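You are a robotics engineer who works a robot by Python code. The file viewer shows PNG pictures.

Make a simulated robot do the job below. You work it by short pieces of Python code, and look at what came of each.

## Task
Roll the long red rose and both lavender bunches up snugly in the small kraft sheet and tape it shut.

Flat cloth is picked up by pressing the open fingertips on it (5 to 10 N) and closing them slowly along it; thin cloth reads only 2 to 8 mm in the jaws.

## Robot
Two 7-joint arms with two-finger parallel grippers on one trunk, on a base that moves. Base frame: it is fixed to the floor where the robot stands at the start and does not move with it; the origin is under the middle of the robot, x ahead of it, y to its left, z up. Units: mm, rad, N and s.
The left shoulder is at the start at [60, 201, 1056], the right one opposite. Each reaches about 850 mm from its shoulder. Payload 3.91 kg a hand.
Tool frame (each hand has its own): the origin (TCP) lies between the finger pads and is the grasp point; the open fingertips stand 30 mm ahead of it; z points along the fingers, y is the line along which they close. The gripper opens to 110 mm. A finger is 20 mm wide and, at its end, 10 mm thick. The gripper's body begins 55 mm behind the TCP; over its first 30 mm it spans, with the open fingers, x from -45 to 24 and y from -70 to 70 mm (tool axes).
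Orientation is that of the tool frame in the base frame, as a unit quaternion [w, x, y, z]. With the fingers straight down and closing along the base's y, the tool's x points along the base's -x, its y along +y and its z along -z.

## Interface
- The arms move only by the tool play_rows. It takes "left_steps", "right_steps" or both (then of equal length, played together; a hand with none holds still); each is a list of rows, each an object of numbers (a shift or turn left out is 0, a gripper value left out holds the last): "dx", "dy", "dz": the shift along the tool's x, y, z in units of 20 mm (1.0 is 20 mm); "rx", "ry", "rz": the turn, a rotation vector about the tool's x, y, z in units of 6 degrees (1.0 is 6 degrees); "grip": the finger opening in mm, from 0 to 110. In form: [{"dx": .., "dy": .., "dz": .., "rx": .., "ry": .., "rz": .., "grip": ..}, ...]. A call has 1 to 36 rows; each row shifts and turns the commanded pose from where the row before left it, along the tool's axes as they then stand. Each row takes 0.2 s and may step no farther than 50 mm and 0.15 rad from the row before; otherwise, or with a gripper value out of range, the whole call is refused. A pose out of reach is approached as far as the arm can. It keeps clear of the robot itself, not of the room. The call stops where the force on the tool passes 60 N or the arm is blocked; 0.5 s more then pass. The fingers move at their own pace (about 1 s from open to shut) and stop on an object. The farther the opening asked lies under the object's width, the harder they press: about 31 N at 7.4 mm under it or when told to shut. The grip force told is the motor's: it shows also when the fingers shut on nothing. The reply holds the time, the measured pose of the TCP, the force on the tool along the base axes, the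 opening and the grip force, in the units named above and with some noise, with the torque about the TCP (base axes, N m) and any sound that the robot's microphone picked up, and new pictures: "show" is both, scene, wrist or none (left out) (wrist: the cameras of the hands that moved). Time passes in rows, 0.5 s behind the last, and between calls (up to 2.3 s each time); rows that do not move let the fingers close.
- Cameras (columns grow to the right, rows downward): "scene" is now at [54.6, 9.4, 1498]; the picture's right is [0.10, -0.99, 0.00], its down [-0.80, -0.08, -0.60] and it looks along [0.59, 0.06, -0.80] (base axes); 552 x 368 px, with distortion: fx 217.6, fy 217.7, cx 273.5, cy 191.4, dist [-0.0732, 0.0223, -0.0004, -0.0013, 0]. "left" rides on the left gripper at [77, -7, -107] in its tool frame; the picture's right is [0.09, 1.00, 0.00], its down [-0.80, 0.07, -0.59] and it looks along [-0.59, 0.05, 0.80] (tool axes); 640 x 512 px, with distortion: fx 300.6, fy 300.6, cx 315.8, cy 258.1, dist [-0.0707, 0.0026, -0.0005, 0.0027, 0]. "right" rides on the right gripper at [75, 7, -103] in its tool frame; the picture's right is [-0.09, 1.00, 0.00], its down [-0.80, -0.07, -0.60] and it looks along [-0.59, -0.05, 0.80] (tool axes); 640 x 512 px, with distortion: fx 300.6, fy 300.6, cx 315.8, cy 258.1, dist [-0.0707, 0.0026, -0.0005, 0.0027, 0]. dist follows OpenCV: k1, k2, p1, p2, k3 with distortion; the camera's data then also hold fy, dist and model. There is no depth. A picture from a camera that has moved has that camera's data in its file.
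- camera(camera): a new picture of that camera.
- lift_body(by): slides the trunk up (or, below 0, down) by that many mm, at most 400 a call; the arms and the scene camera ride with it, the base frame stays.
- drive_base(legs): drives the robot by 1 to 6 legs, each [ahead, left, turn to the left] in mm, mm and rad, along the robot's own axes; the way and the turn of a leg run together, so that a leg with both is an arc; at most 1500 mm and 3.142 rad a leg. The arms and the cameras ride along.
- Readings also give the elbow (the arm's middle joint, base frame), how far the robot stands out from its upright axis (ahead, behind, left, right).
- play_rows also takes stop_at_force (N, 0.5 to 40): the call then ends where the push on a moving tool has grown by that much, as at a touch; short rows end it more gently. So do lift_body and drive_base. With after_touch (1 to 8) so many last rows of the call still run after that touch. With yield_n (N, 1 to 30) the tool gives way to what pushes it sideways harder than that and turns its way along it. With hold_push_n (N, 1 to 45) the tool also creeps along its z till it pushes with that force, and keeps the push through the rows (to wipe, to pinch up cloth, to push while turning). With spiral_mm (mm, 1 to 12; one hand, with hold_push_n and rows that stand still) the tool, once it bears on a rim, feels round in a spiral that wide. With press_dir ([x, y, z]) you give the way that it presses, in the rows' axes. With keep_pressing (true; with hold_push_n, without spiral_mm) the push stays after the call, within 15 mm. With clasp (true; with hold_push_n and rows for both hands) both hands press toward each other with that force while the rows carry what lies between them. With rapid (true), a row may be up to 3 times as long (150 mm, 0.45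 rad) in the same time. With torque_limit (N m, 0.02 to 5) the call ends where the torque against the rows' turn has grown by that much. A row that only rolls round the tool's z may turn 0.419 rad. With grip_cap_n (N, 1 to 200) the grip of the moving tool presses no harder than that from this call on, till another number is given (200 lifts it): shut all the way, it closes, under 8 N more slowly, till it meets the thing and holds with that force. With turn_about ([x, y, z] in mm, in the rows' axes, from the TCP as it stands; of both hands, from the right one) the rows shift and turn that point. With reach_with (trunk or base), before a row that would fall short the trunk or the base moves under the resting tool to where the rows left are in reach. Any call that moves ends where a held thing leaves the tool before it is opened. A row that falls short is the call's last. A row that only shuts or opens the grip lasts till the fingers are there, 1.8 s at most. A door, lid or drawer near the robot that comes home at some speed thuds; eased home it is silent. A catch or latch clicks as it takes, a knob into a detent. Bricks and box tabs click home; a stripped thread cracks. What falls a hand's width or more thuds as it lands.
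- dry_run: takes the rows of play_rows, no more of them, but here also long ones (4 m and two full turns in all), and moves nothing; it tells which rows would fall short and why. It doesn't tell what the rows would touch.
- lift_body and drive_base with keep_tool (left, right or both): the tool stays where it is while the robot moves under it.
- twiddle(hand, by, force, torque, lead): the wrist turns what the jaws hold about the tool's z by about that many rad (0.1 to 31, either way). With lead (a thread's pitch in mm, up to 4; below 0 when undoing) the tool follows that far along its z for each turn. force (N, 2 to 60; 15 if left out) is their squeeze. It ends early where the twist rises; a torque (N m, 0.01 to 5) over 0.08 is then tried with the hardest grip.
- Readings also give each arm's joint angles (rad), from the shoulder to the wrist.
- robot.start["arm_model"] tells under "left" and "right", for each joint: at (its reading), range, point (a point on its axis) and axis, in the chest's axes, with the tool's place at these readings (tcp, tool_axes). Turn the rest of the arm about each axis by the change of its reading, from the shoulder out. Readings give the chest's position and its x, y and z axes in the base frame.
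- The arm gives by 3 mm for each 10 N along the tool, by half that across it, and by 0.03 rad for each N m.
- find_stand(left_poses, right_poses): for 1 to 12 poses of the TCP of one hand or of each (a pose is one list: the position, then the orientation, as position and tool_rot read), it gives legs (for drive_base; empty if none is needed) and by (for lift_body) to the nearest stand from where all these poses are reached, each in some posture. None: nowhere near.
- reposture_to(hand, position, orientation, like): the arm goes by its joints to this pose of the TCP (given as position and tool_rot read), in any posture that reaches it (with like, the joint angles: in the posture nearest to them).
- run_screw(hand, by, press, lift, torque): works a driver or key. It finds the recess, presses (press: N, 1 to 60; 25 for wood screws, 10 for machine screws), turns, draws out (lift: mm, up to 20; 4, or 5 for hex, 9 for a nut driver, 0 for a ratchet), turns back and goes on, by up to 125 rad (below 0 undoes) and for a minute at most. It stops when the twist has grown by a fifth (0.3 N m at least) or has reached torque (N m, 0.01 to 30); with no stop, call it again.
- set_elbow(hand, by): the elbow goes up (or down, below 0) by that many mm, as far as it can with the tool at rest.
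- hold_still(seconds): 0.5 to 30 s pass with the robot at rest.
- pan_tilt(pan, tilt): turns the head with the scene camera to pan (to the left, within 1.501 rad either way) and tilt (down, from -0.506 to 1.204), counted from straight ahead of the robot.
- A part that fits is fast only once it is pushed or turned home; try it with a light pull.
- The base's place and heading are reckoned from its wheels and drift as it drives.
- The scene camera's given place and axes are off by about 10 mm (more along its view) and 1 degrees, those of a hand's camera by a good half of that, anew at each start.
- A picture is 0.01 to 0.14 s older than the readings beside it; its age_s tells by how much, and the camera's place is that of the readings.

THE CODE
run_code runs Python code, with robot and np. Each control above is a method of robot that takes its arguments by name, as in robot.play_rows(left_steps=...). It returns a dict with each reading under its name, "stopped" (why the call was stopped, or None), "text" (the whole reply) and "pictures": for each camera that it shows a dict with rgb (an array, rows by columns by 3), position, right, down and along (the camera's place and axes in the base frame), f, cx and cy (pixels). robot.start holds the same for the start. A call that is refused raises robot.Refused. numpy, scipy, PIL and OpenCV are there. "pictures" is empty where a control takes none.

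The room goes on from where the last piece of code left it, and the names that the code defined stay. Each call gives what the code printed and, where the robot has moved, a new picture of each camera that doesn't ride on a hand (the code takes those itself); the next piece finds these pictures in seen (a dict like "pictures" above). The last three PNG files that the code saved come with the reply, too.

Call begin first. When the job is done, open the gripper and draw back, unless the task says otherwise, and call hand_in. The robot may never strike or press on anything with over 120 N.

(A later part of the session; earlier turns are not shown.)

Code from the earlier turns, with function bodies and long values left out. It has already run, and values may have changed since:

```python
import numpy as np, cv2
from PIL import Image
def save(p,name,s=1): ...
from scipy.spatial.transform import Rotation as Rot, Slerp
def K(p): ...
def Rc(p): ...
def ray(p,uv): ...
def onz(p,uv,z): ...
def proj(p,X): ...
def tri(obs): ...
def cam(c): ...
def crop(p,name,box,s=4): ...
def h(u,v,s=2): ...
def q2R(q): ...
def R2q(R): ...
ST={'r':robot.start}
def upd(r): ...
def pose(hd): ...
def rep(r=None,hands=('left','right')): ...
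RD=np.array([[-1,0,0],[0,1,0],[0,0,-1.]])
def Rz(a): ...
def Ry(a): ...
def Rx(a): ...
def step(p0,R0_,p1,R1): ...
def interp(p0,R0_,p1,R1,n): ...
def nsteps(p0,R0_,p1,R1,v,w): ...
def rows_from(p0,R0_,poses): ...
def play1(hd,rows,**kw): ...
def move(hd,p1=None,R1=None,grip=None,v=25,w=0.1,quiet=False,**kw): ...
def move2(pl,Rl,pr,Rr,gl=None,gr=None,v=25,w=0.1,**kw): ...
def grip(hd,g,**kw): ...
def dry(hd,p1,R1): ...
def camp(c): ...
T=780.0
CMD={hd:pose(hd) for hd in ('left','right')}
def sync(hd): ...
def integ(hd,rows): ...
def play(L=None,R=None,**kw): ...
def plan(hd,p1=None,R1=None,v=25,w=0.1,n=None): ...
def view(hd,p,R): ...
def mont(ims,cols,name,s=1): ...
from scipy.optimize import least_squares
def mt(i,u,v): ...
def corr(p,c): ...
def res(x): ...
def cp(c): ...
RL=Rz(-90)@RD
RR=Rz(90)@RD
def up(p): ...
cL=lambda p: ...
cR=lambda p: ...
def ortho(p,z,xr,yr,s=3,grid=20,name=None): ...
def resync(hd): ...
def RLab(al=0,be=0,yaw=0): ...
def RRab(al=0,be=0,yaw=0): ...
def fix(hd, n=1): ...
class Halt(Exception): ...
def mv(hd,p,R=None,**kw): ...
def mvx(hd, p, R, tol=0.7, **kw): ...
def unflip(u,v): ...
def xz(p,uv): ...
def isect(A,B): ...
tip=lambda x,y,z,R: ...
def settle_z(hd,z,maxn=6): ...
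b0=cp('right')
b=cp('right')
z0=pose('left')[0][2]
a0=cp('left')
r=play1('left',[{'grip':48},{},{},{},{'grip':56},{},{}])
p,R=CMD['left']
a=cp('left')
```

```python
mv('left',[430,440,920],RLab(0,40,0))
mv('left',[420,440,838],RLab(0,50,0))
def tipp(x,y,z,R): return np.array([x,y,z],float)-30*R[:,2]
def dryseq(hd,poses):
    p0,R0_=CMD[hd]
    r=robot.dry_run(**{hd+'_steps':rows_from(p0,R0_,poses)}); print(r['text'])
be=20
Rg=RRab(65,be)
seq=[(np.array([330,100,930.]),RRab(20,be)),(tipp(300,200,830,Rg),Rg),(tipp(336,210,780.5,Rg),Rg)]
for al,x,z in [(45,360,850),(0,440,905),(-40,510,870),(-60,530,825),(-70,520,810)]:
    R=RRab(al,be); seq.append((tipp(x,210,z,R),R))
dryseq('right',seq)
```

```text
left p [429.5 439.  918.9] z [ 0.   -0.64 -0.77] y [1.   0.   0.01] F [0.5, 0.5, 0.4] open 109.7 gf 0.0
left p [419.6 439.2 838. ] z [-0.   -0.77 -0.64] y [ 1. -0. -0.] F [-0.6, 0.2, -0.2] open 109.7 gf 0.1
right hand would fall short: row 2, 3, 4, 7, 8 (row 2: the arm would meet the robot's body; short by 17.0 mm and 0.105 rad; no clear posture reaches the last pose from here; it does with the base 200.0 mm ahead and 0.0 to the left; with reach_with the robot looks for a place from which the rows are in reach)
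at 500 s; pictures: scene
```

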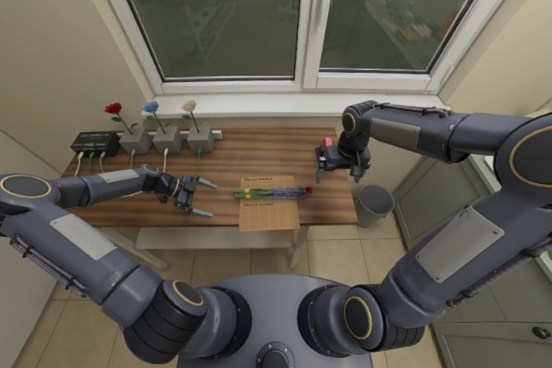

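```python
for be in (30,40,50):
  for al0 in (55,65):
    Rg=RRab(al0,be)
    print(be,al0,end=': ')
    dryseq('right',[(np.array([330,100,930.]),RRab(20,be)),(tipp(315,200,815,Rg),Rg),(tipp(336,210,780.5,Rg),Rg),(tipp(360,210,850,RRab(40,be)),RRab(40,be))])
for be in (30,40,50):
    seq=[]
    for al,x,z in [(0,440,905),(-30,500,880),(-45,520,850),(-55,535,825),(-65,530,815)]:
        R=RRab(al,be); seq.append((tipp(x,210,z,R),R))
    print(be,end=': '); dryseq('right',seq)
```

```text
30 55: right hand would fall short: row 2, 3 (row 2: the arm would meet the robot's body; short by 5.0 mm and 0.017 rad; another posture of the arm reaches the last pose; with reach_with the robot looks for a place from which the rows are in reach)
30 65: right hand would fall short: row 2, 3, 4 (row 2: the arm would meet the robot's body; short by 23.0 mm and 0.122 rad; another posture of the arm reaches the last pose; with reach_with the robot looks for a place from which the rows are in reach)
40 55: right hand would fall short: row 2, 3 (row 2: the arm would meet the robot's body; short by 3.0 mm and 0.017 rad; another posture of the arm reaches the last pose; with reach_with the robot looks for a place from which the rows are in reach)
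40 65: right hand would fall short: row 2, 3, 4 (row 2: the arm would meet the robot's body; short by 21.0 mm and 0.122 rad; another posture of the arm reaches the last pose; with reach_with the robot looks for a place from which the rows are in reach)
50 55: every row is in reach
50 65: right hand would fall short: row 2 (row 2: the arm would meet the robot's body; short by 15.0 mm and 0.087 rad; another posture of the arm reaches the last pose; with reach_with the robot looks for a place from which the rows are in reach)
30: right hand would fall short: row 4, 5 (row 4: joint 6 at its end (1 is at the shoulder); short by 31.0 mm and 0.157 rad; no clear posture reaches the last pose from here; it does with the base 100.0 mm ahead and 0.0 to the left and the trunk moved by -150.0; with reach_with the robot looks for a place from which the rows are in reach)
40: right hand would fall short: row 4, 5 (row 4: joint 4, 6 at its end (1 is at the shoulder); short by 16.0 mm and 0.07 rad; no clear posture reaches the last pose from here; it does with the base 100.0 mm ahead and 0.0 to the left; it does with the tool turned by [-0.052, -0.279, -0.436] rad about the base axes; with reach_with the robot looks for a place from which the rows are in reach)
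50: right hand would fall short: row 5 (row 5: joint 4 at its end (1 is at the shoulder); short by 11.0 mm and 0.14 rad; the last pose is in reach with the trunk moved by -100.0 mm; with reach_with the robot looks for a place from which the rows are in reach)
at 500 s; pictures: scene
```

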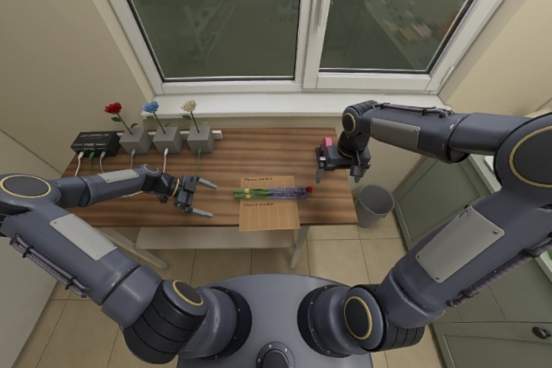

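```python
AM=robot.start['arm_model']
def fk(hd,q):
    m=AM[hd]; R=np.eye(3); t=np.zeros(3); pts=[]
    for i in range(7):
        ax=np.array(m['axis'][i]); ax=ax/np.linalg.norm(ax); pt=np.array(m['point'][i])
        pts.append(R@pt+t)
        Ri=Rot.from_rotvec(ax*(q[i]-m['at'][i])).as_matrix()
        t=t+R@(pt-Ri@pt); R=R@Ri
    return R@np.array(m['tcp'])+t, R@np.array(m['tool_axes']).T, np.array(pts)
def ik(hd,p,R,chest,q0=None,margin=0.03):
    rg=np.array(AM[hd]['range']); q0=np.array(ST['r'][hd+'_joint angles']) if q0 is None else q0
    def f(q):
        pp,RR_,_=fk(hd,q)
        return np.r_[pp+chest-p,200*Rot.from_matrix(RR_@R.T).as_rotvec(),0.3*(q-q0)]
    s=least_squares(f,np.clip(q0,rg[:,0]+margin+1e-3,rg[:,1]-margin-1e-3),bounds=(rg[:,0]+margin,rg[:,1]-margin))
    return s.x,np.linalg.norm(s.fun[:6])
ch=np.array(ST['r']['chest position']); print(ch)
for hd in ('left','right'):
    print(fk(hd,ST['r'][hd+'_joint angles'])[0]+ch,pose(hd)[0])
for bx in (-30,30,72):
  for dz in (-100,-40,20,80):
    chest=np.array([bx,200,1056+dz]); out=[]
    for be in (10,25):
      for al,x,z in [(45,470,795),(-45,466,800),(-60,460,805),(-75,455,810),(-55,535,825)]:
        R=RRab(al,be); q,e=ik('right',tipp(x,200,z,R),R,chest); out.append(int(e))
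    print(bx,dz,out)
```

```text
[ -29.6  199.1 1055.9]
[419.03398425 439.32734492 840.57409103] [419.6 439.2 838. ]
[ 4.00727191e+02 -1.58751610e-01  1.00092725e+03] [400.9   1.  998.3]
-30 -100 [0, 0, 32, 63, 65, 0, 0, 4, 29, 39]
-30 -40 [0, 0, 27, 60, 60, 0, 0, 2, 29, 37]
-30 20 [0, 0, 26, 61, 59, 0, 0, 4, 33, 39]
-30 80 [0, 0, 31, 66, 65, 3, 0, 12, 41, 47]
30 -100 [0, 0, 0, 30, 31, 0, 0, 0, 0, 4]
30 -40 [0, 0, 0, 26, 24, 0, 0, 0, 0, 0]
30 20 [0, 0, 0, 26, 22, 3, 0, 0, 0, 0]
30 80 [0, 0, 0, 31, 25, 17, 0, 0, 6, 6]
72 -100 [0, 0, 0, 7, 8, 0, 0, 0, 0, 0]
72 -40 [0, 0, 0, 3, 1, 0, 0, 0, 0, 0]
72 20 [0, 0, 0, 3, 0, 13, 0, 0, 0, 0]
72 80 [0, 0, 0, 7, 0, 28, 0, 0, 0, 0]
at 500 s; pictures: none, as the robot has not moved
```

```python
mv('left',[460,440,880],RLab(0,45,0))
r=upd(robot.drive_base(legs=[[-45,0,0]])); print(r['robot x, y, heading'],r['stopped']); sync('left');sync('right')
mv('left',[400,440,838],RLab(0,50,0))
be=25; Rg=RRab(60,be)
seq=[(np.array([330,100,930.]),RRab(20,be)),(tipp(310,198,830,Rg),Rg),(tipp(310,205,793,Rg),Rg),(tipp(336,212,780.5,Rg),Rg),(tipp(360,212,850,RRab(40,be)),RRab(40,be))]
dryseq('right',seq)
```

```text
left p [460.  439.8 881.7] z [-0.   -0.71 -0.71] y [ 1.  0. -0.] F [0.0, 0.4, 0.4] open 109.7 gf 0.1
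[-80.3, 201.7, -0.003] None
left p [400.6 439.7 838.1] z [-0.   -0.77 -0.64] y [ 1. -0. -0.] F [-0.4, 0.7, -0.1] open 109.7 gf 0.1
right hand would fall short: row 3, 4 (row 3: the arm would meet the robot's body; short by 25.0 mm and 0.0 rad; another posture of the arm reaches the last pose; with reach_with the robot looks for a place from which the rows are in reach)
at 503 s; pictures: scene
```

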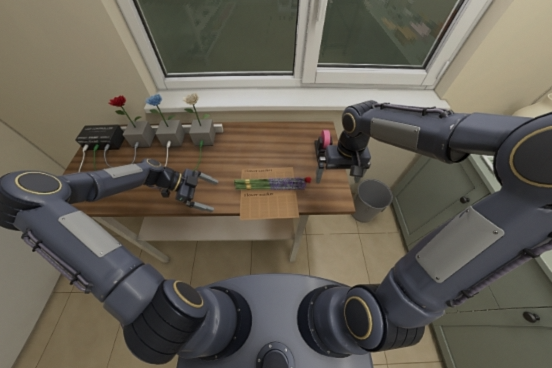

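```python
mv('right',[330,80,930.],RRab(15,be),grip=26)
r=upd(robot.lift_body(by=-90,keep_tool='both')); rep(r); print(r['chest position'],r['right_joint angles'],r['right_elbow']); sync('left');sync('right')
for al in (60,55,50):
    Rg=RRab(al,be)
    seq=[(tipp(310,198,830,Rg),Rg),(tipp(315,205,793,Rg),Rg),(tipp(336,212,780.5,Rg),Rg),(tipp(360,212,850,RRab(40,be)),RRab(40,be))]
    dryseq('right',seq)
```

```text
right p [329.6  79.4 928.4] z [ 0.23  0.42 -0.88] y [-0.97  0.   -0.25] F [0.4, 0.5, -0.5] open 25.5 gf 0.0
left p [400.5 439.3 837.8] z [-0.   -0.77 -0.64] y [ 1. -0. -0.] F [-0.2, 0.2, -0.6] open 109.7 gf 0.1
right p [331.   80.5 930.7] z [ 0.23  0.42 -0.88] y [-0.97  0.   -0.25] F [-0.6, 0.1, -0.5] open 25.5 gf 0.1
[-75.2, 200.2, 965.6] [0.588, 0.253, 0.843, 2.073, -0.234, 0.658, -1.288] [50.1, -157.9, 1256.0]
every row is in reach
every row is in reach
every row is in reach
at 509 s; pictures: scene
```

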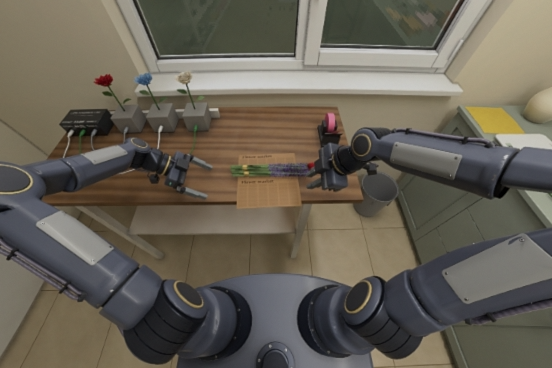

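```python
Rg=RRab(62,be)
mv('right',tipp(305,195,835,Rg),Rg,v=15,w=0.08)
mvx('right',tipp(312,205,791,Rg),Rg,v=8)
def look(name='a.png',s=1.3):
    a,b=cp('left'),cp('right'); mont([up(a),up(b)],2,name,s); return a,b
def draw(p,pts,col=(0,255,0),im=None):
    im=p['rgb'].copy() if im is None else im
    for u,v in proj(p,pts): cv2.circle(im,(int(round(u)),int(round(v))),1,col,-1)
    return im
a,b=look()
im=draw(a,[[345,y,780] for y in range(100,400,10)]); im=draw(a,[[316.5,320,781],[324,102,781],[320.3,211,781]],(255,0,0),im)
Image.fromarray(cv2.resize(im[::-1,::-1][190:400,180:480],None,fx=4,fy=4,interpolation=cv2.INTER_CUBIC)).save('b.png')
```

```text
right p [282.3 182.2 845.4] z [ 0.8   0.42 -0.43] y [-0.47 -0.   -0.88] F [-0.5, -0.2, -0.3] open 25.5 gf 0.1
right p [289.1 192.4 802. ] z [ 0.8   0.42 -0.43] y [-0.47 -0.   -0.88] F [-0.2, -0.4, -0.7] open 25.5 gf 0.0
at 515 s; pictures: scene, a.png, b.png
```

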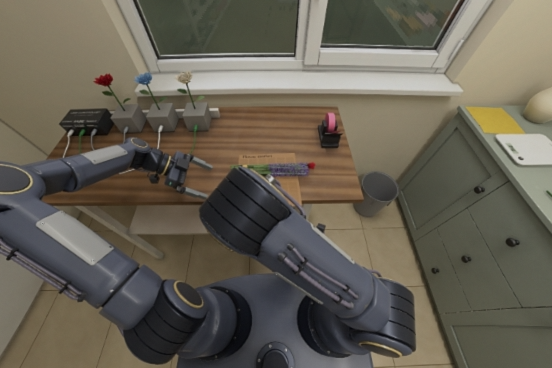

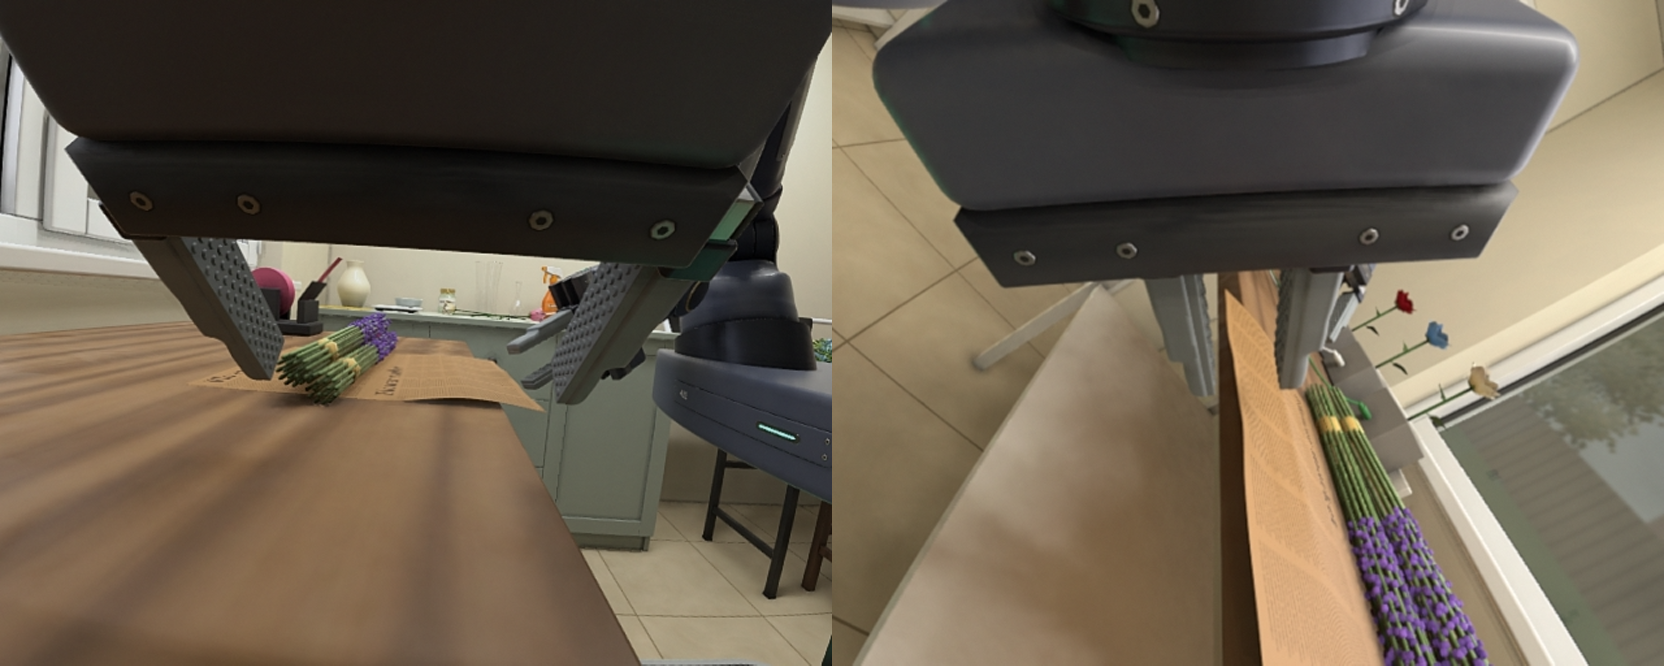

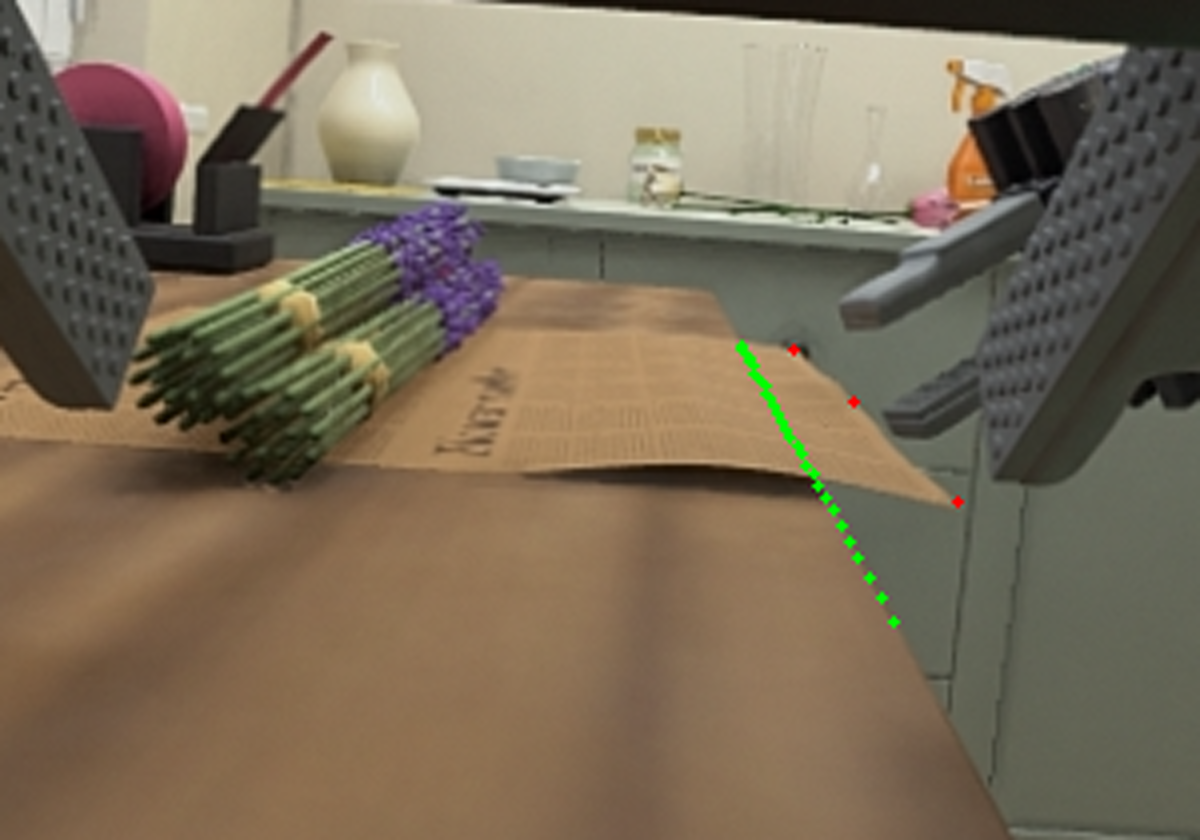

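```python
mv('right',tipp(314,206,783,Rg),Rg,v=4)
mvx('right',tipp(335.5,212,782,Rg),Rg,v=4)
a0=cp('left')
r=play1('right',[{'grip':16},{},{'grip':10},{},{'grip':5},{},{'grip':0},{},{},{}],grip_cap_n=15); rep(r,('right',))
a,b=look()
Z=lambda p,box=(180,190,480,400),s=2.5: cv2.resize(up(p)[box[1]:box[3],box[0]:box[2]],None,fx=s,fy=s,interpolation=cv2.INTER_CUBIC)
mont([Z(a0),Z(a)],2,'b.png')
```

```text
right p [290.  193.5 795.5] z [ 0.8   0.42 -0.43] y [-0.47 -0.   -0.88] F [-0.2, 0.0, 0.2] open 25.5 gf 0.1
right p [312.7 199.1 794.3] z [ 0.8   0.42 -0.43] y [-0.47 -0.   -0.88] F [0.5, 0.2, 0.2] open 25.5 gf 0.1
right p [311.9 198.7 794.6] z [ 0.8   0.43 -0.43] y [-0.47 -0.   -0.88] F [-0.5, 0.1, 1.6] open 1.7 gf 15.9
at 522 s; pictures: scene, a.png, b.png
```

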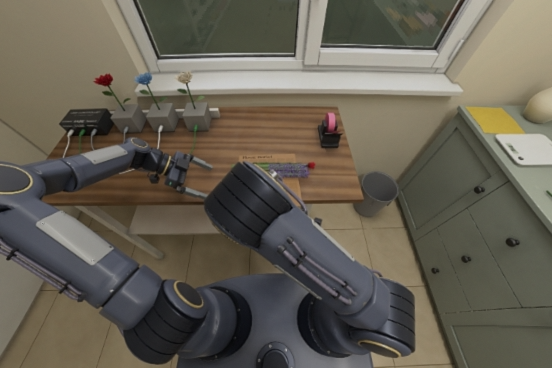

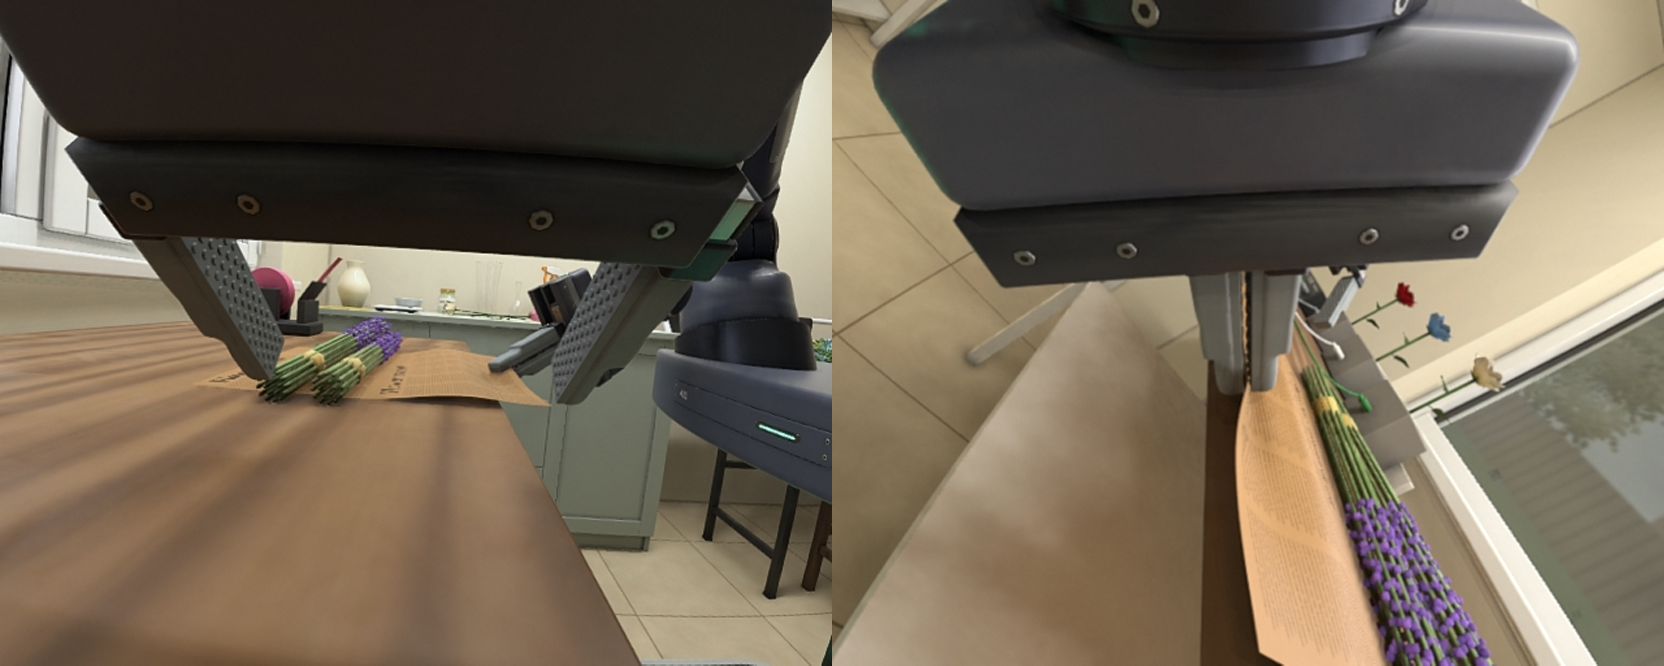

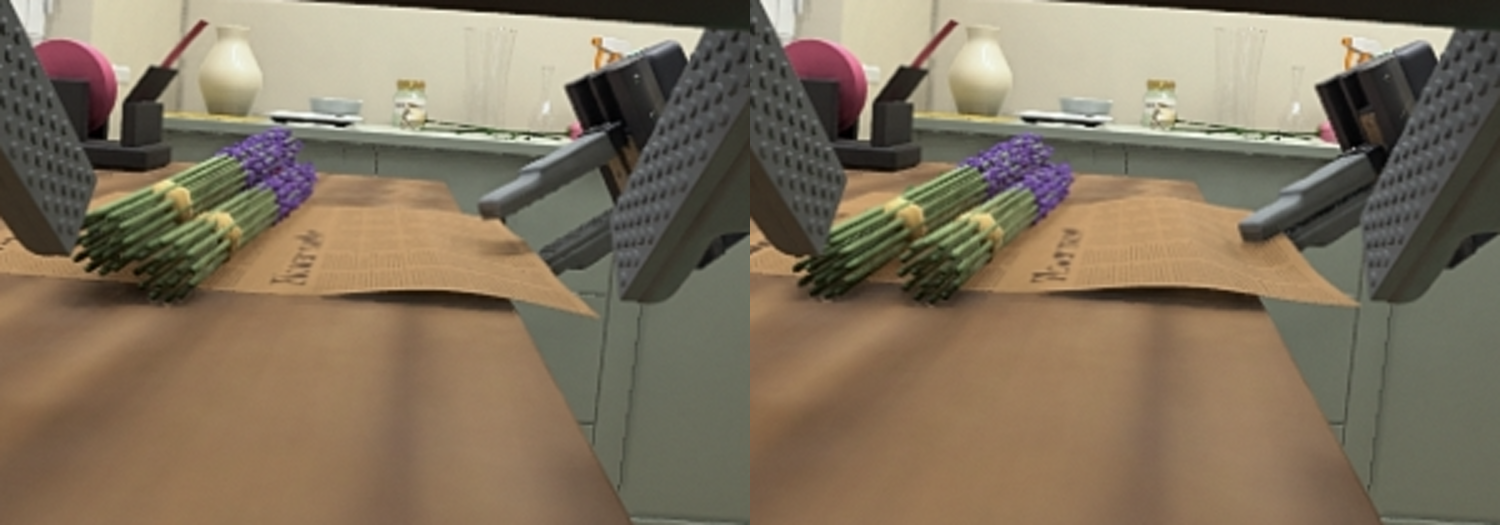

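```python
mv('left',[440,400,900],RLab(0,30,0))
mv('left',[460,270,940],RLab(0,-10,0))
a=cp('left'); ortho(a,T+12,(340,600),(20,380),s=2.8,name='b.png');
```

```text
left p [441.  399.4 899.5] z [ 0.   -0.5  -0.87] y [ 1. -0.  0.] F [-0.7, -0.5, 0.3] open 109.7 gf 0.0
left p [461.3 269.6 940.6] z [ 0.    0.17 -0.99] y [ 1. -0.  0.] F [-0.9, 0.5, 0.2] open 109.7 gf 0.0
at 526 s; pictures: scene, b.png
```

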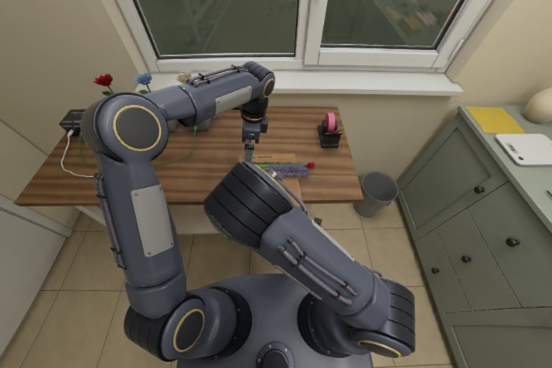

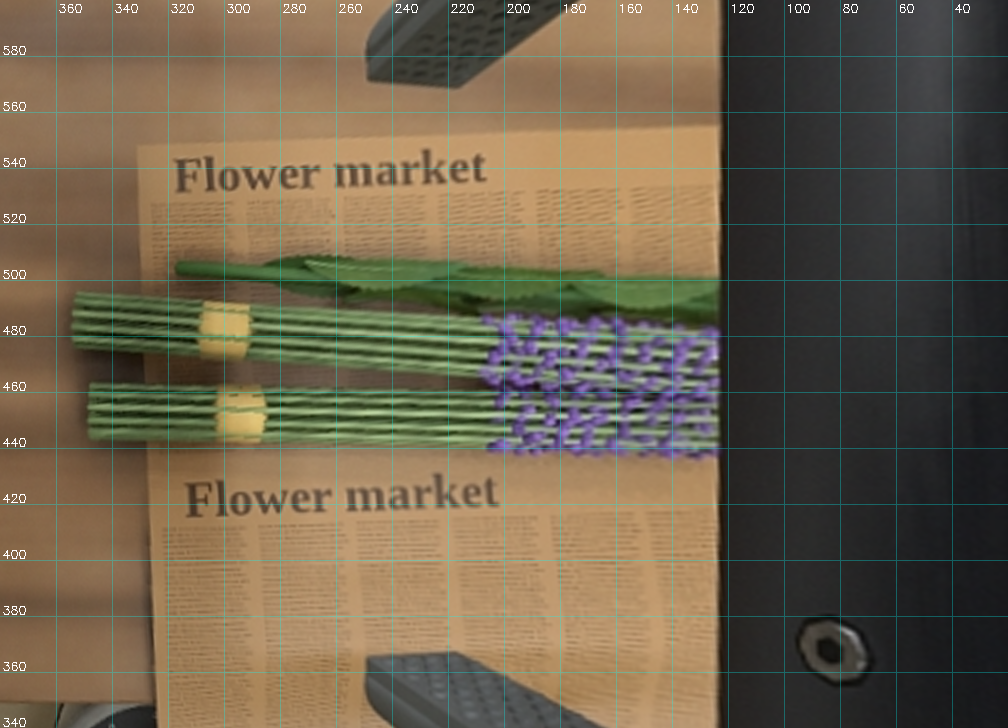

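```python
mv('left',[450,400,920],RLab(0,30,0))
mv('left',[450,450,845],RLab(0,52,0))
def tipof(hd):
    p,R=pose(hd); return p+30*R[:,2]
def path(hd,keys,v=5,w=0.06,**kw):
    # keys: list of (tcp,R)
    p0,R0_=CMD[hd]; poses=[]
    for p,R in keys:
        poses+=interp(p0,R0_,p,R,nsteps(p0,R0_,p,R,v,w)); p0,R0_=np.array(p,float),R
    r=play1(hd,rows_from(*CMD[hd],poses),**kw); rep(r,(hd,))
    if r['stopped'] and 'stop_at_force' not in kw: raise Halt(r['stopped'])
    return r
def KR(x,z,al,y=212,be=25): R=RRab(al,be); return (tipp(x,y,z,R),R)
path('right',[KR(338,795,62),KR(348,822,55),KR(365,846,45),KR(388,863,32)])
a,b=look(); print(tipof('right'))
```

```text
left p [449.4 399.9 919.3] z [-0.   -0.51 -0.86] y [ 1. -0. -0.] F [0.1, -0.3, 0.2] open 109.7 gf 0.1
left p [451.1 450.  844.2] z [ 0.   -0.79 -0.61] y [1.   0.01 0.  ] F [-0.2, -0.6, -0.1] open 109.7 gf 0.1
right p [373.6 197.8 887.4] z [ 0.48  0.42 -0.77] y [-0.84 -0.   -0.54] F [-0.1, 0.1, 0.5] open 1.7 gf 16.4
[388.099998   210.50963922 864.41706875]
at 534 s; pictures: scene, a.png
```

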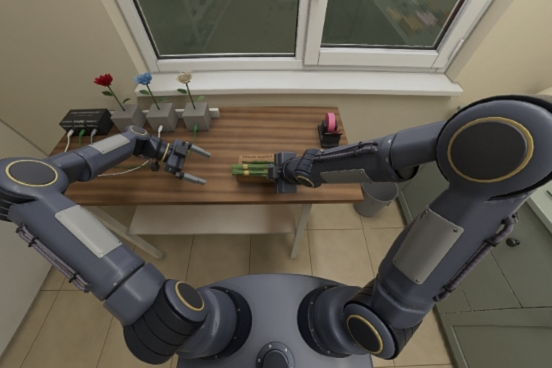

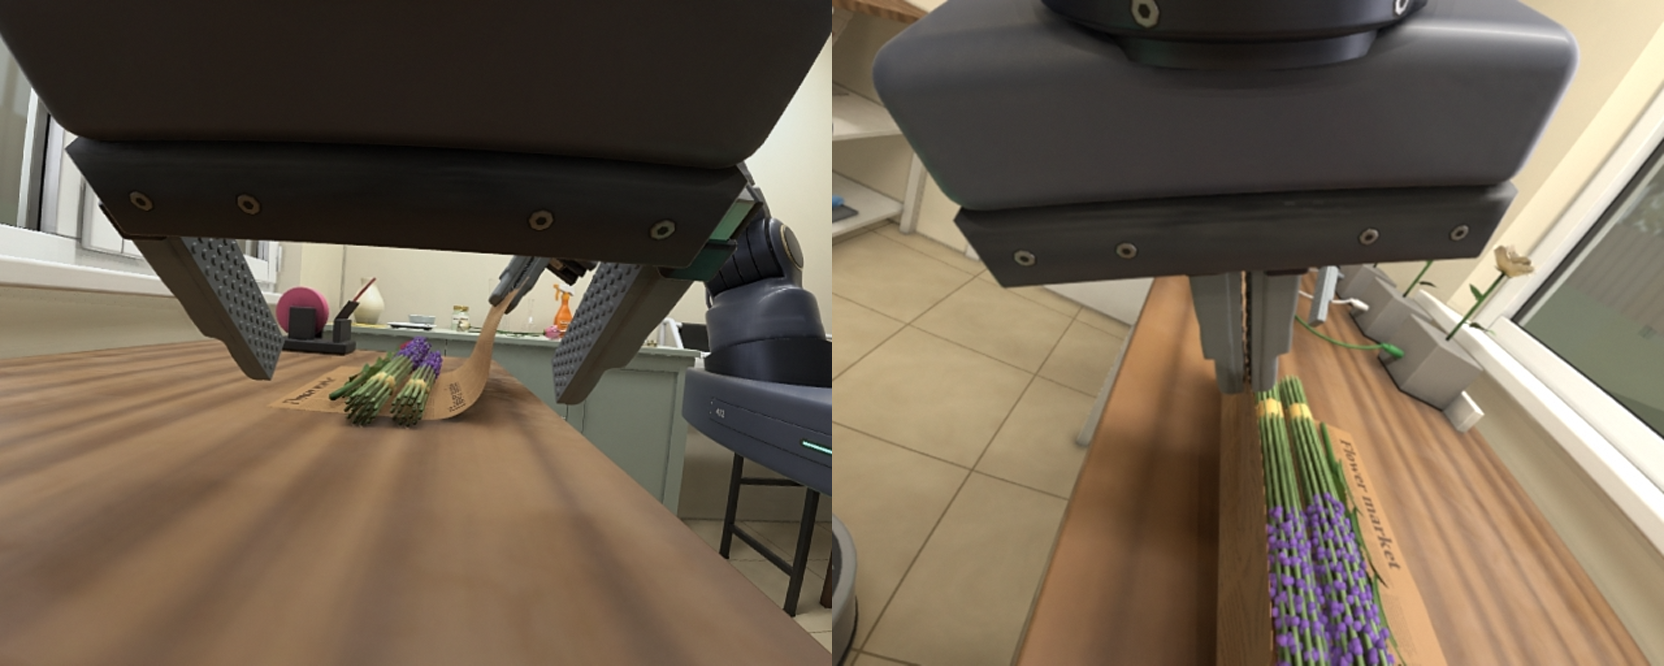

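```python
r=upd(robot.lift_body(by=50,keep_tool='both')); rep(r)
r=upd(robot.drive_base(legs=[[140,0,0]],keep_tool='both')); rep(r); print(r['robot x, y, heading'],r['chest position']); sync('left');sync('right')
a,b=look(); print(tipof('right'))
```

```text
left p [451.2 449.6 844.2] z [ 0.   -0.79 -0.61] y [1. 0. 0.] F [-1.2, 0.6, 0.2] open 109.7 gf 0.1
right p [373.1 197.1 887.2] z [ 0.48  0.42 -0.77] y [-0.85 -0.01 -0.53] F [-0.5, 0.0, 0.7] open 1.7 gf 15.3
left p [452.8 450.  845.6] z [ 0.   -0.79 -0.61] y [1. 0. 0.] F [-0.2, 0.4, -0.8] open 109.7 gf 0.1
right p [374.4 197.  886.4] z [ 0.48  0.42 -0.77] y [-0.85 -0.01 -0.53] F [0.0, 0.2, 0.6] open 1.7 gf 15.6
[62.9, 200.0, -0.006] [64.8, 199.0, 1014.5]
[388.82750588 209.64421976 863.33550823]
at 539 s; pictures: scene, a.png
```

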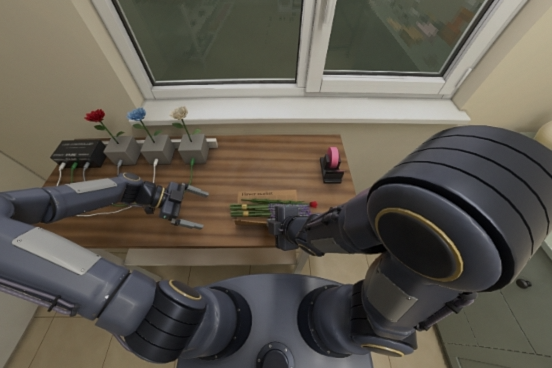

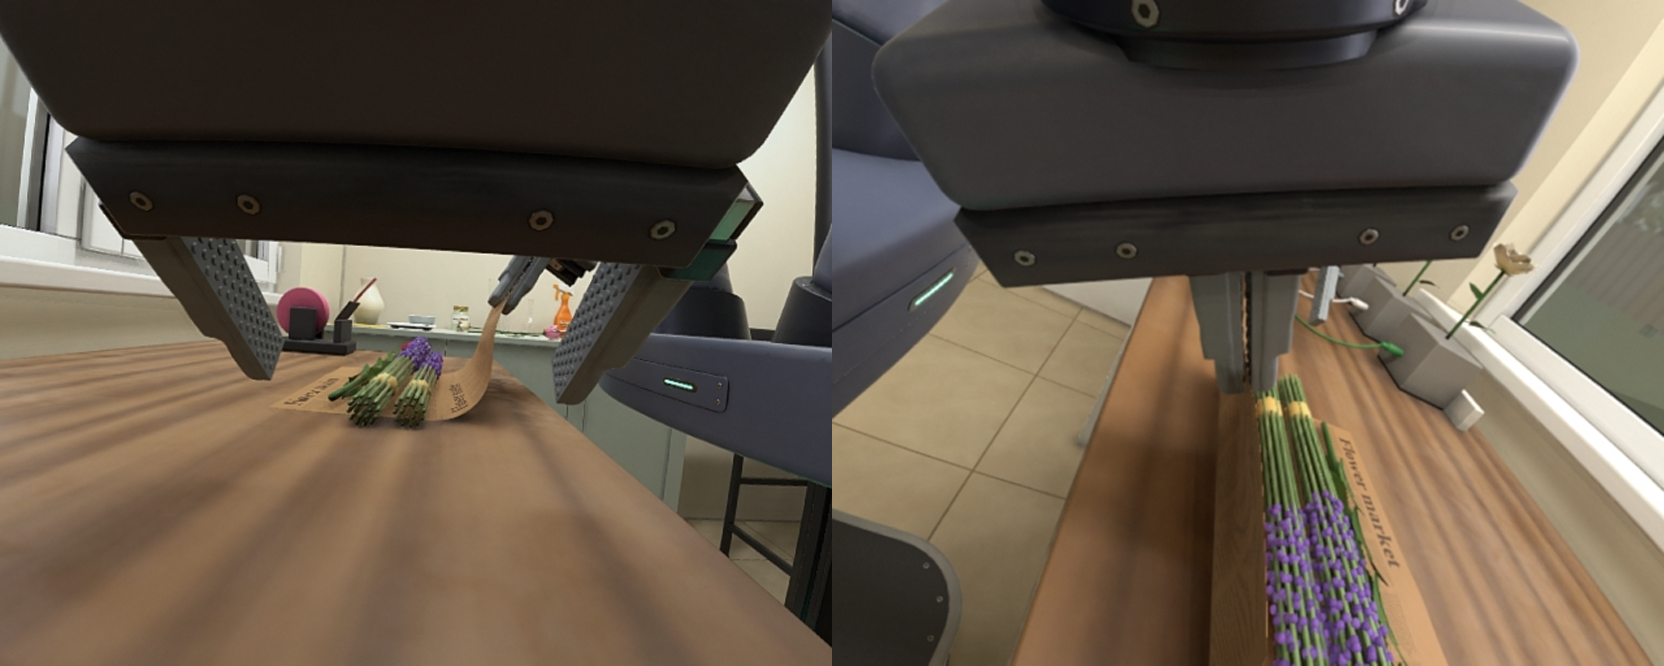

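```python
def KL(x,z,al,y=250,be=25,yaw=0): R=RLab(al,be,yaw); return (tipp(x,y,z,R),R)
mv('left',[470,400,910],RLab(0,30,0),grip=84)
dryseq('left',[KL(476,850,0,245),KL(476,787,0,235)])
mv('left',*KL(478,850,0,245))
mvx('left',*KL(476,815,0,238),v=8)
mv('left',*KL(476,788,0,235),v=5)
ims=[]
for g in (72,64,58):
    r=play1('left',[{'grip':g},{},{}],grip_cap_n=6); print(r['left_opening'],r['left_gripper_force'])
ims.append(up(cp('left')))
for g in (52,46,38):
    r=play1('left',[{'grip':g},{},{}],grip_cap_n=6); print(r['left_opening'],r['left_gripper_force'])
rep(r)
a,b=look()
```

```text
left p [470.8 400.2 910.3] z [ 0.   -0.5  -0.87] y [ 1. -0.  0.] F [0.0, 0.4, 0.2] open 94.6 gf 0.1
every row is in reach
left p [475.4 256.6 876.5] z [-0.   -0.42 -0.91] y [ 1. -0.  0.] F [-0.3, -0.3, 0.3] open 85.8 gf 0.0
left p [476.1 250.9 843. ] z [-0.   -0.42 -0.91] y [ 1. -0. -0.] F [0.1, 0.6, 1.0] open 85.9 gf 0.2
left p [475.6 247.1 815.9] z [ 0.01 -0.43 -0.9 ] y [1.   0.   0.01] F [0.3, 0.1, -0.3] open 83.6 gf 0.1
71.8 0.3
65.0 0.9
61.8 5.9
61.9 6.1
61.9 5.9
61.9 5.8
left p [475.2 245.1 816.6] z [-0.   -0.42 -0.91] y [ 1.  0. -0.] F [0.0, 0.3, 1.5] open 61.9 gf 5.8
right p [374.7 196.5 886.3] z [ 0.48  0.42 -0.77] y [-0.85 -0.01 -0.53] F [-0.2, -0.2, -0.3] open 1.7 gf 15.6
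at 570 s; pictures: scene, a.png
```

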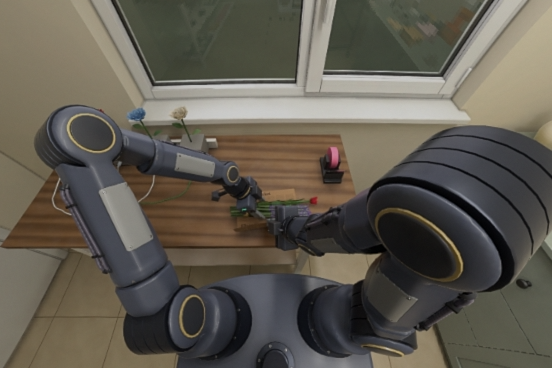

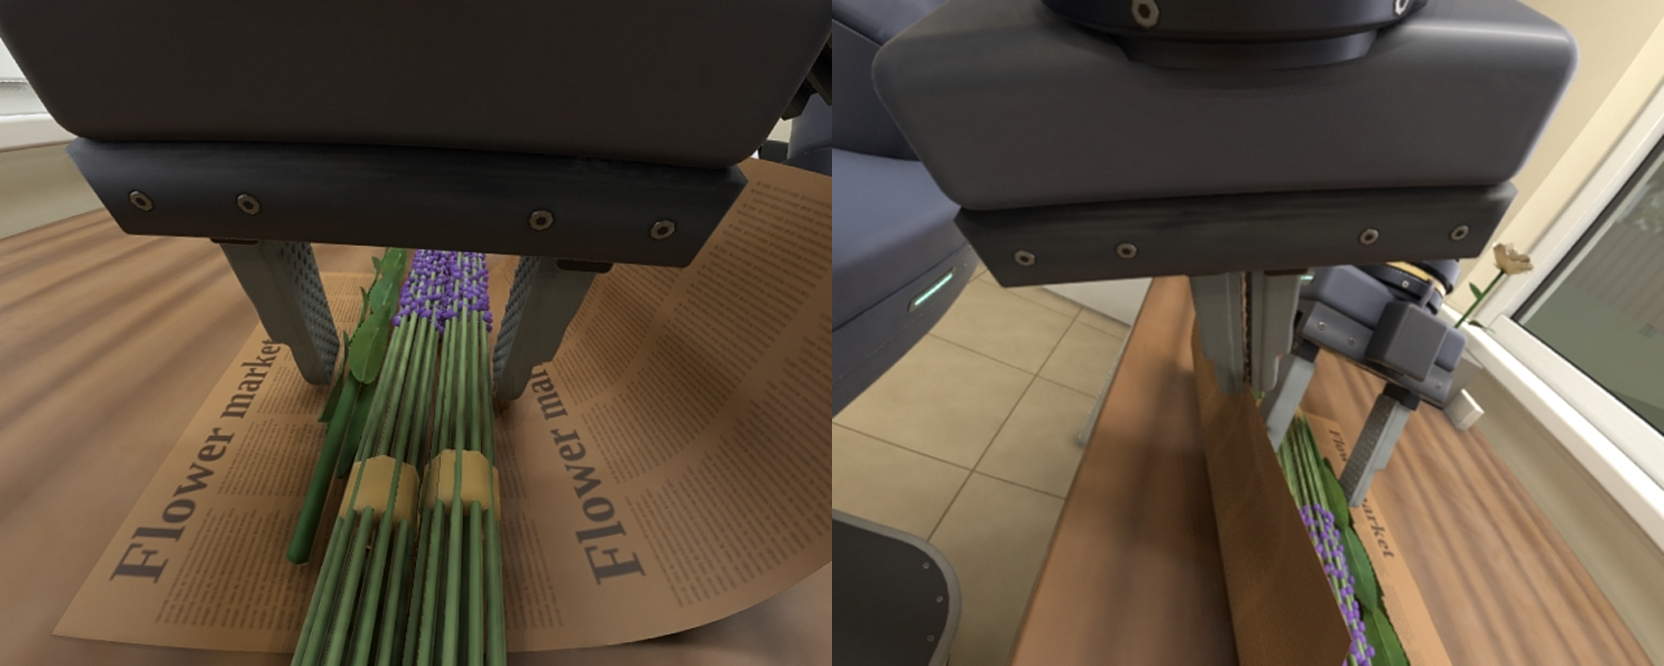

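```python
r=play1('left',[{'grip':70},{},{},{}])
mv('left',*KL(476,830,0,255),v=6)
mv('left',[490,300,870],RLab(0,0,0),grip=30)
a=cp('left'); ortho(a,T+12,(430,560),(190,380),s=5,grid=10,name='b.png'); Image.fromarray(up(a)).save('a.png')
```

```text
left p [474.9 266.5 857.8] z [-0.   -0.42 -0.91] y [ 1. -0. -0.] F [1.1, 0.1, 0.1] open 69.5 gf 0.1
left p [490.  297.8 871.4] z [-0.  0. -1.] y [ 1.  0. -0.] F [-0.4, 0.3, 0.5] open 50.8 gf 0.0
at 578 s; pictures: scene, b.png, a.png
```

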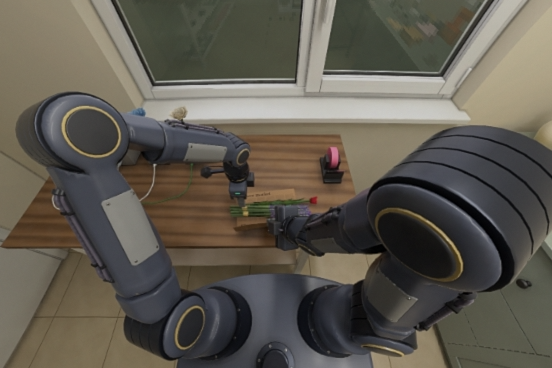

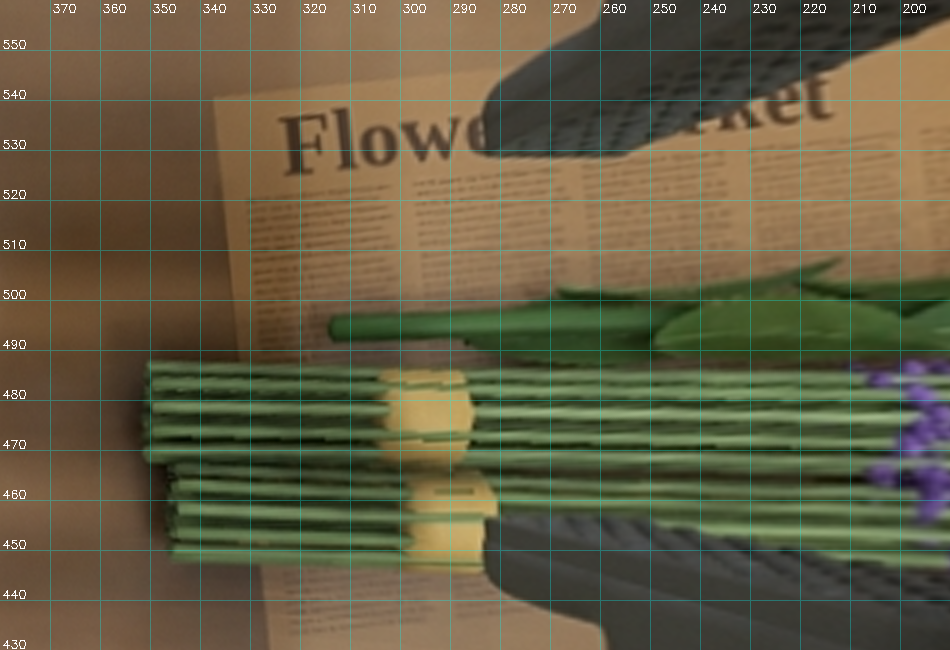

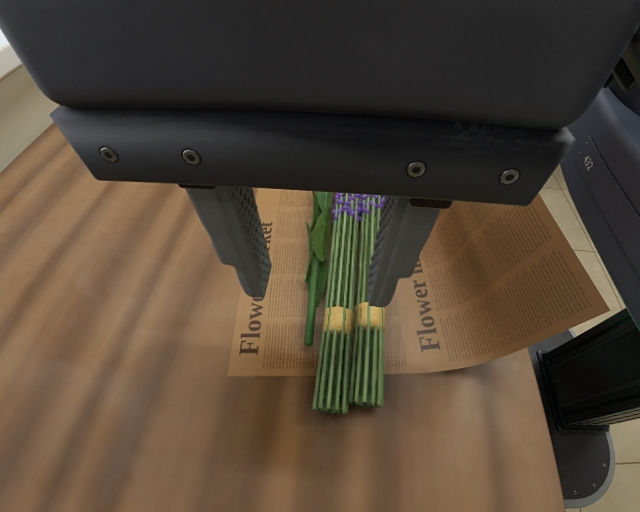

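```python
mv('left',[467,339,860],RLab(0,0,0),grip=52)
mvx('left',[467,339,825],RLab(0,0,0),v=8)
settle_z('left',813)
r=play1('left',[{'grip':44},{},{},{'grip':28},{},{},{}],grip_cap_n=9); rep(r,('left',))
p,R=CMD['left']; mv('left',p+[0,0,3],R,v=2)
p,R=CMD['left']; mv('left',p+[-27,0,0],Rz(5.2)@R,v=3)
a0=cp('left')
p,R=CMD['left']; mv('left',p+[0,0,-2],R,v=2)
r=play1('left',[{'grip':46},{},{},{},{'grip':52},{},{}]); rep(r,('left',))
p,R=CMD['left']; mv('left',p+[0,15,40],R,v=8)
mv('left',[490,275,930],RLab(0,-5,0),grip=110)
a=cp('left'); ortho(a,T+8,(400,590),(60,380),s=3,grid=20,name='b.png'); mont([up(a0),up(a)],2,'a.png')
```

```text
left p [467.1 337.9 861.3] z [-0. -0. -1.] y [ 1. -0. -0.] F [-0.4, 0.0, -0.2] open 51.9 gf 0.1
left p [467.9 338.  824.8] z [-0.  0. -1.] y [ 1.  0. -0.] F [-0.8, -0.9, 0.2] open 51.9 gf 0.1
left p [466.7 336.8 813. ] z [-0.  0. -1.] y [ 1.  0. -0.] F [0.5, 0.0, 0.0] open 51.9 gf 0.1
left p [466.3 338.5 814.3] z [ 0. -0. -1.] y [1. 0. 0.] F [0.1, -0.4, 0.7] open 38.8 gf 8.5
left p [467.3 339.2 817.9] z [ 0.  0. -1.] y [1. 0. 0.] F [0.3, 0.0, -0.2] open 38.8 gf 8.1
left p [441.9 339.8 817.6] z [ 0.  0. -1.] y [1.   0.09 0.  ] F [-0.3, 0.1, -1.2] open 38.8 gf 8.2
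left p [441.3 338.4 815.2] z [ 0.  0. -1.] y [1.   0.09 0.  ] F [0.0, 0.4, -0.7] open 38.8 gf 8.5
left p [439.8 338.9 815.1] z [ 0.  0. -1.] y [1.   0.09 0.  ] F [0.8, 0.1, -0.1] open 51.7 gf 0.0
left p [440.8 353.8 854.1] z [ 0.  0. -1.] y [1.   0.09 0.  ] F [-0.2, -0.3, 0.2] open 51.7 gf 0.1
left p [489.2 274.8 930.4] z [-0.    0.09 -1.  ] y [ 1.  0. -0.] F [0.2, -0.5, -0.2] open 110.0 gf 0.0
at 600 s; pictures: scene, b.png, a.png
```

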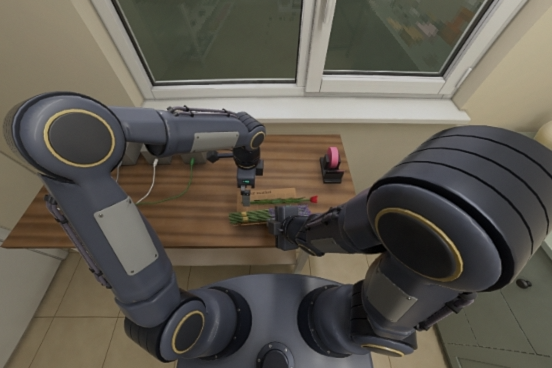

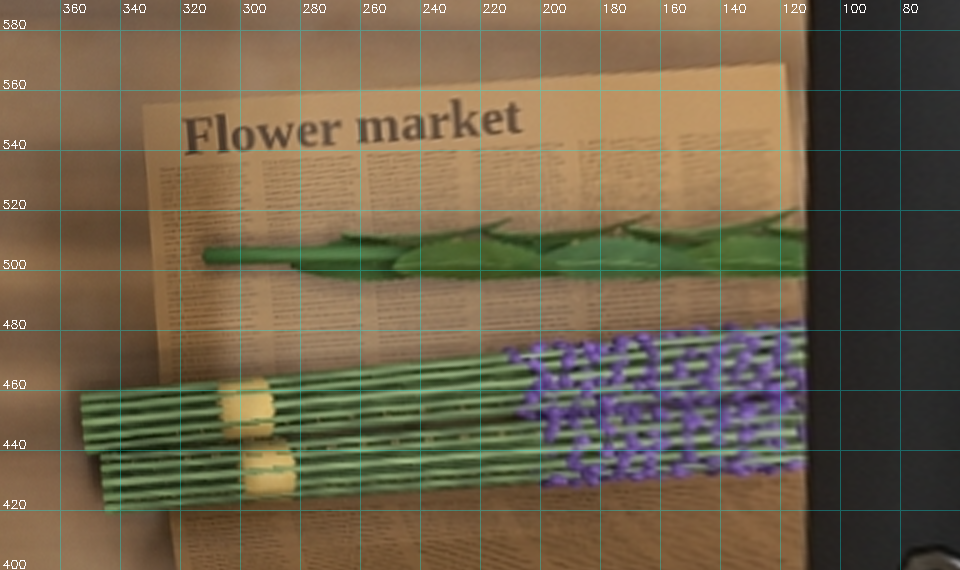

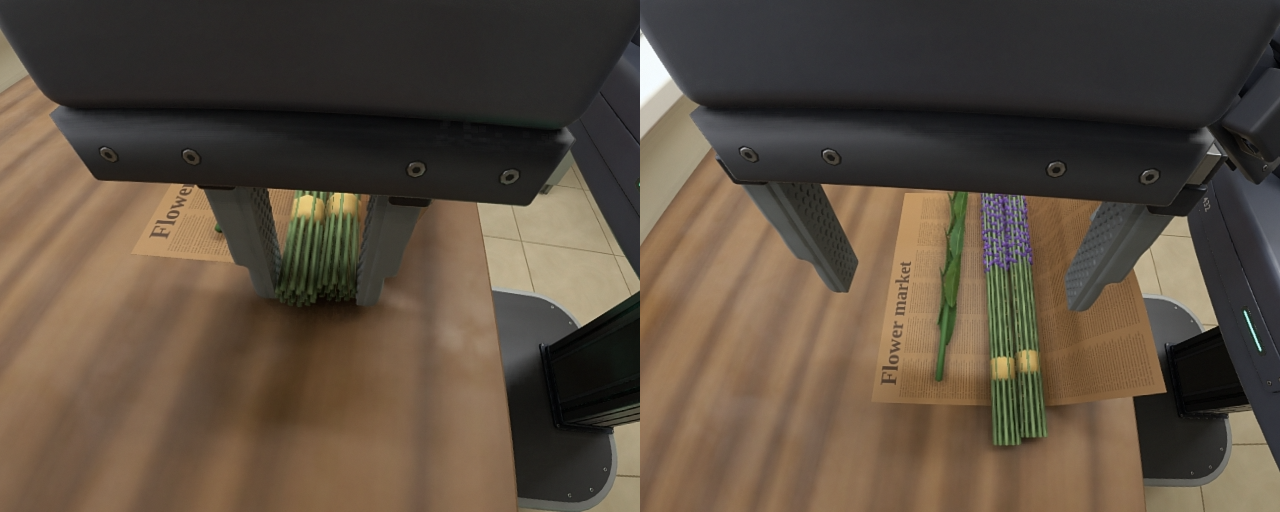

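```python
dryseq('right',[KR(372,850,42)])
dryseq('left',[KL(505,830,0,182,20),KL(505,785,0,182,20),KL(505,825,0,182,20),KL(452,825,0,185,20,4.4),KL(452,806,0,185,20,4.4)])
def handpts(p,R,hd,op=40):
    P=[]
    def box(x,y,z,d=8):
        g=np.meshgrid(*[np.linspace(a,b,max(2,int((b-a)/d)+1)) for a,b in (x,y,z)]); Q=np.stack(g,-1).reshape(-1,3)
        m=np.zeros(len(Q),bool)
        for i,(a,b) in enumerate((x,y,z)): m|=np.isclose(Q[:,i],a)|np.isclose(Q[:,i],b)
        P.append(Q[m])
    box((-45,24),(-70,70),(-85,-55)); box((-45,35),(-85,85),(-135,-80)); box((-48,48),(-48,48),(-250,-135)); box((50,100),(-28,28),(-135,-90))
    for s_ in (-1,1):
        box((-10,10),sorted((s_*op/2,s_*(op/2+10))),(10,30),4); box((-10,10),sorted((s_*op/2,s_*(op/2+14))),(-55,10),5)
    return np.vstack(P)@R.T+p
from scipy.spatial import cKDTree
def clear(kl,kr,ol=40,or_=2):
    A=handpts(*kl,'left',ol);B_=handpts(*kr,'right',or_)
    return round(float(cKDTree(A).query(B_)[0].min()),1),round(float(A[:,2].min()-T),1),round(float(B_[:,2].min()-T),1)
for kl in [KL(452,825,0,185,20,4.4),KL(452,806,0,185,20,4.4),KL(452,785,0,205,25,4.4)]:
    print(clear(kl,KR(388,863,32)),clear(kl,KR(372,850,42)))
```

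```text
every row is in reach
every row is in reach
(1.5, 41.6, 73.6) (3.5, 41.6, 59.5)
(0.2, 22.6, 73.6) (3.3, 22.6, 59.5)
(1.3, 0.8, 73.6) (8.2, 0.8, 59.5)
at 600 s; pictures: scene
```

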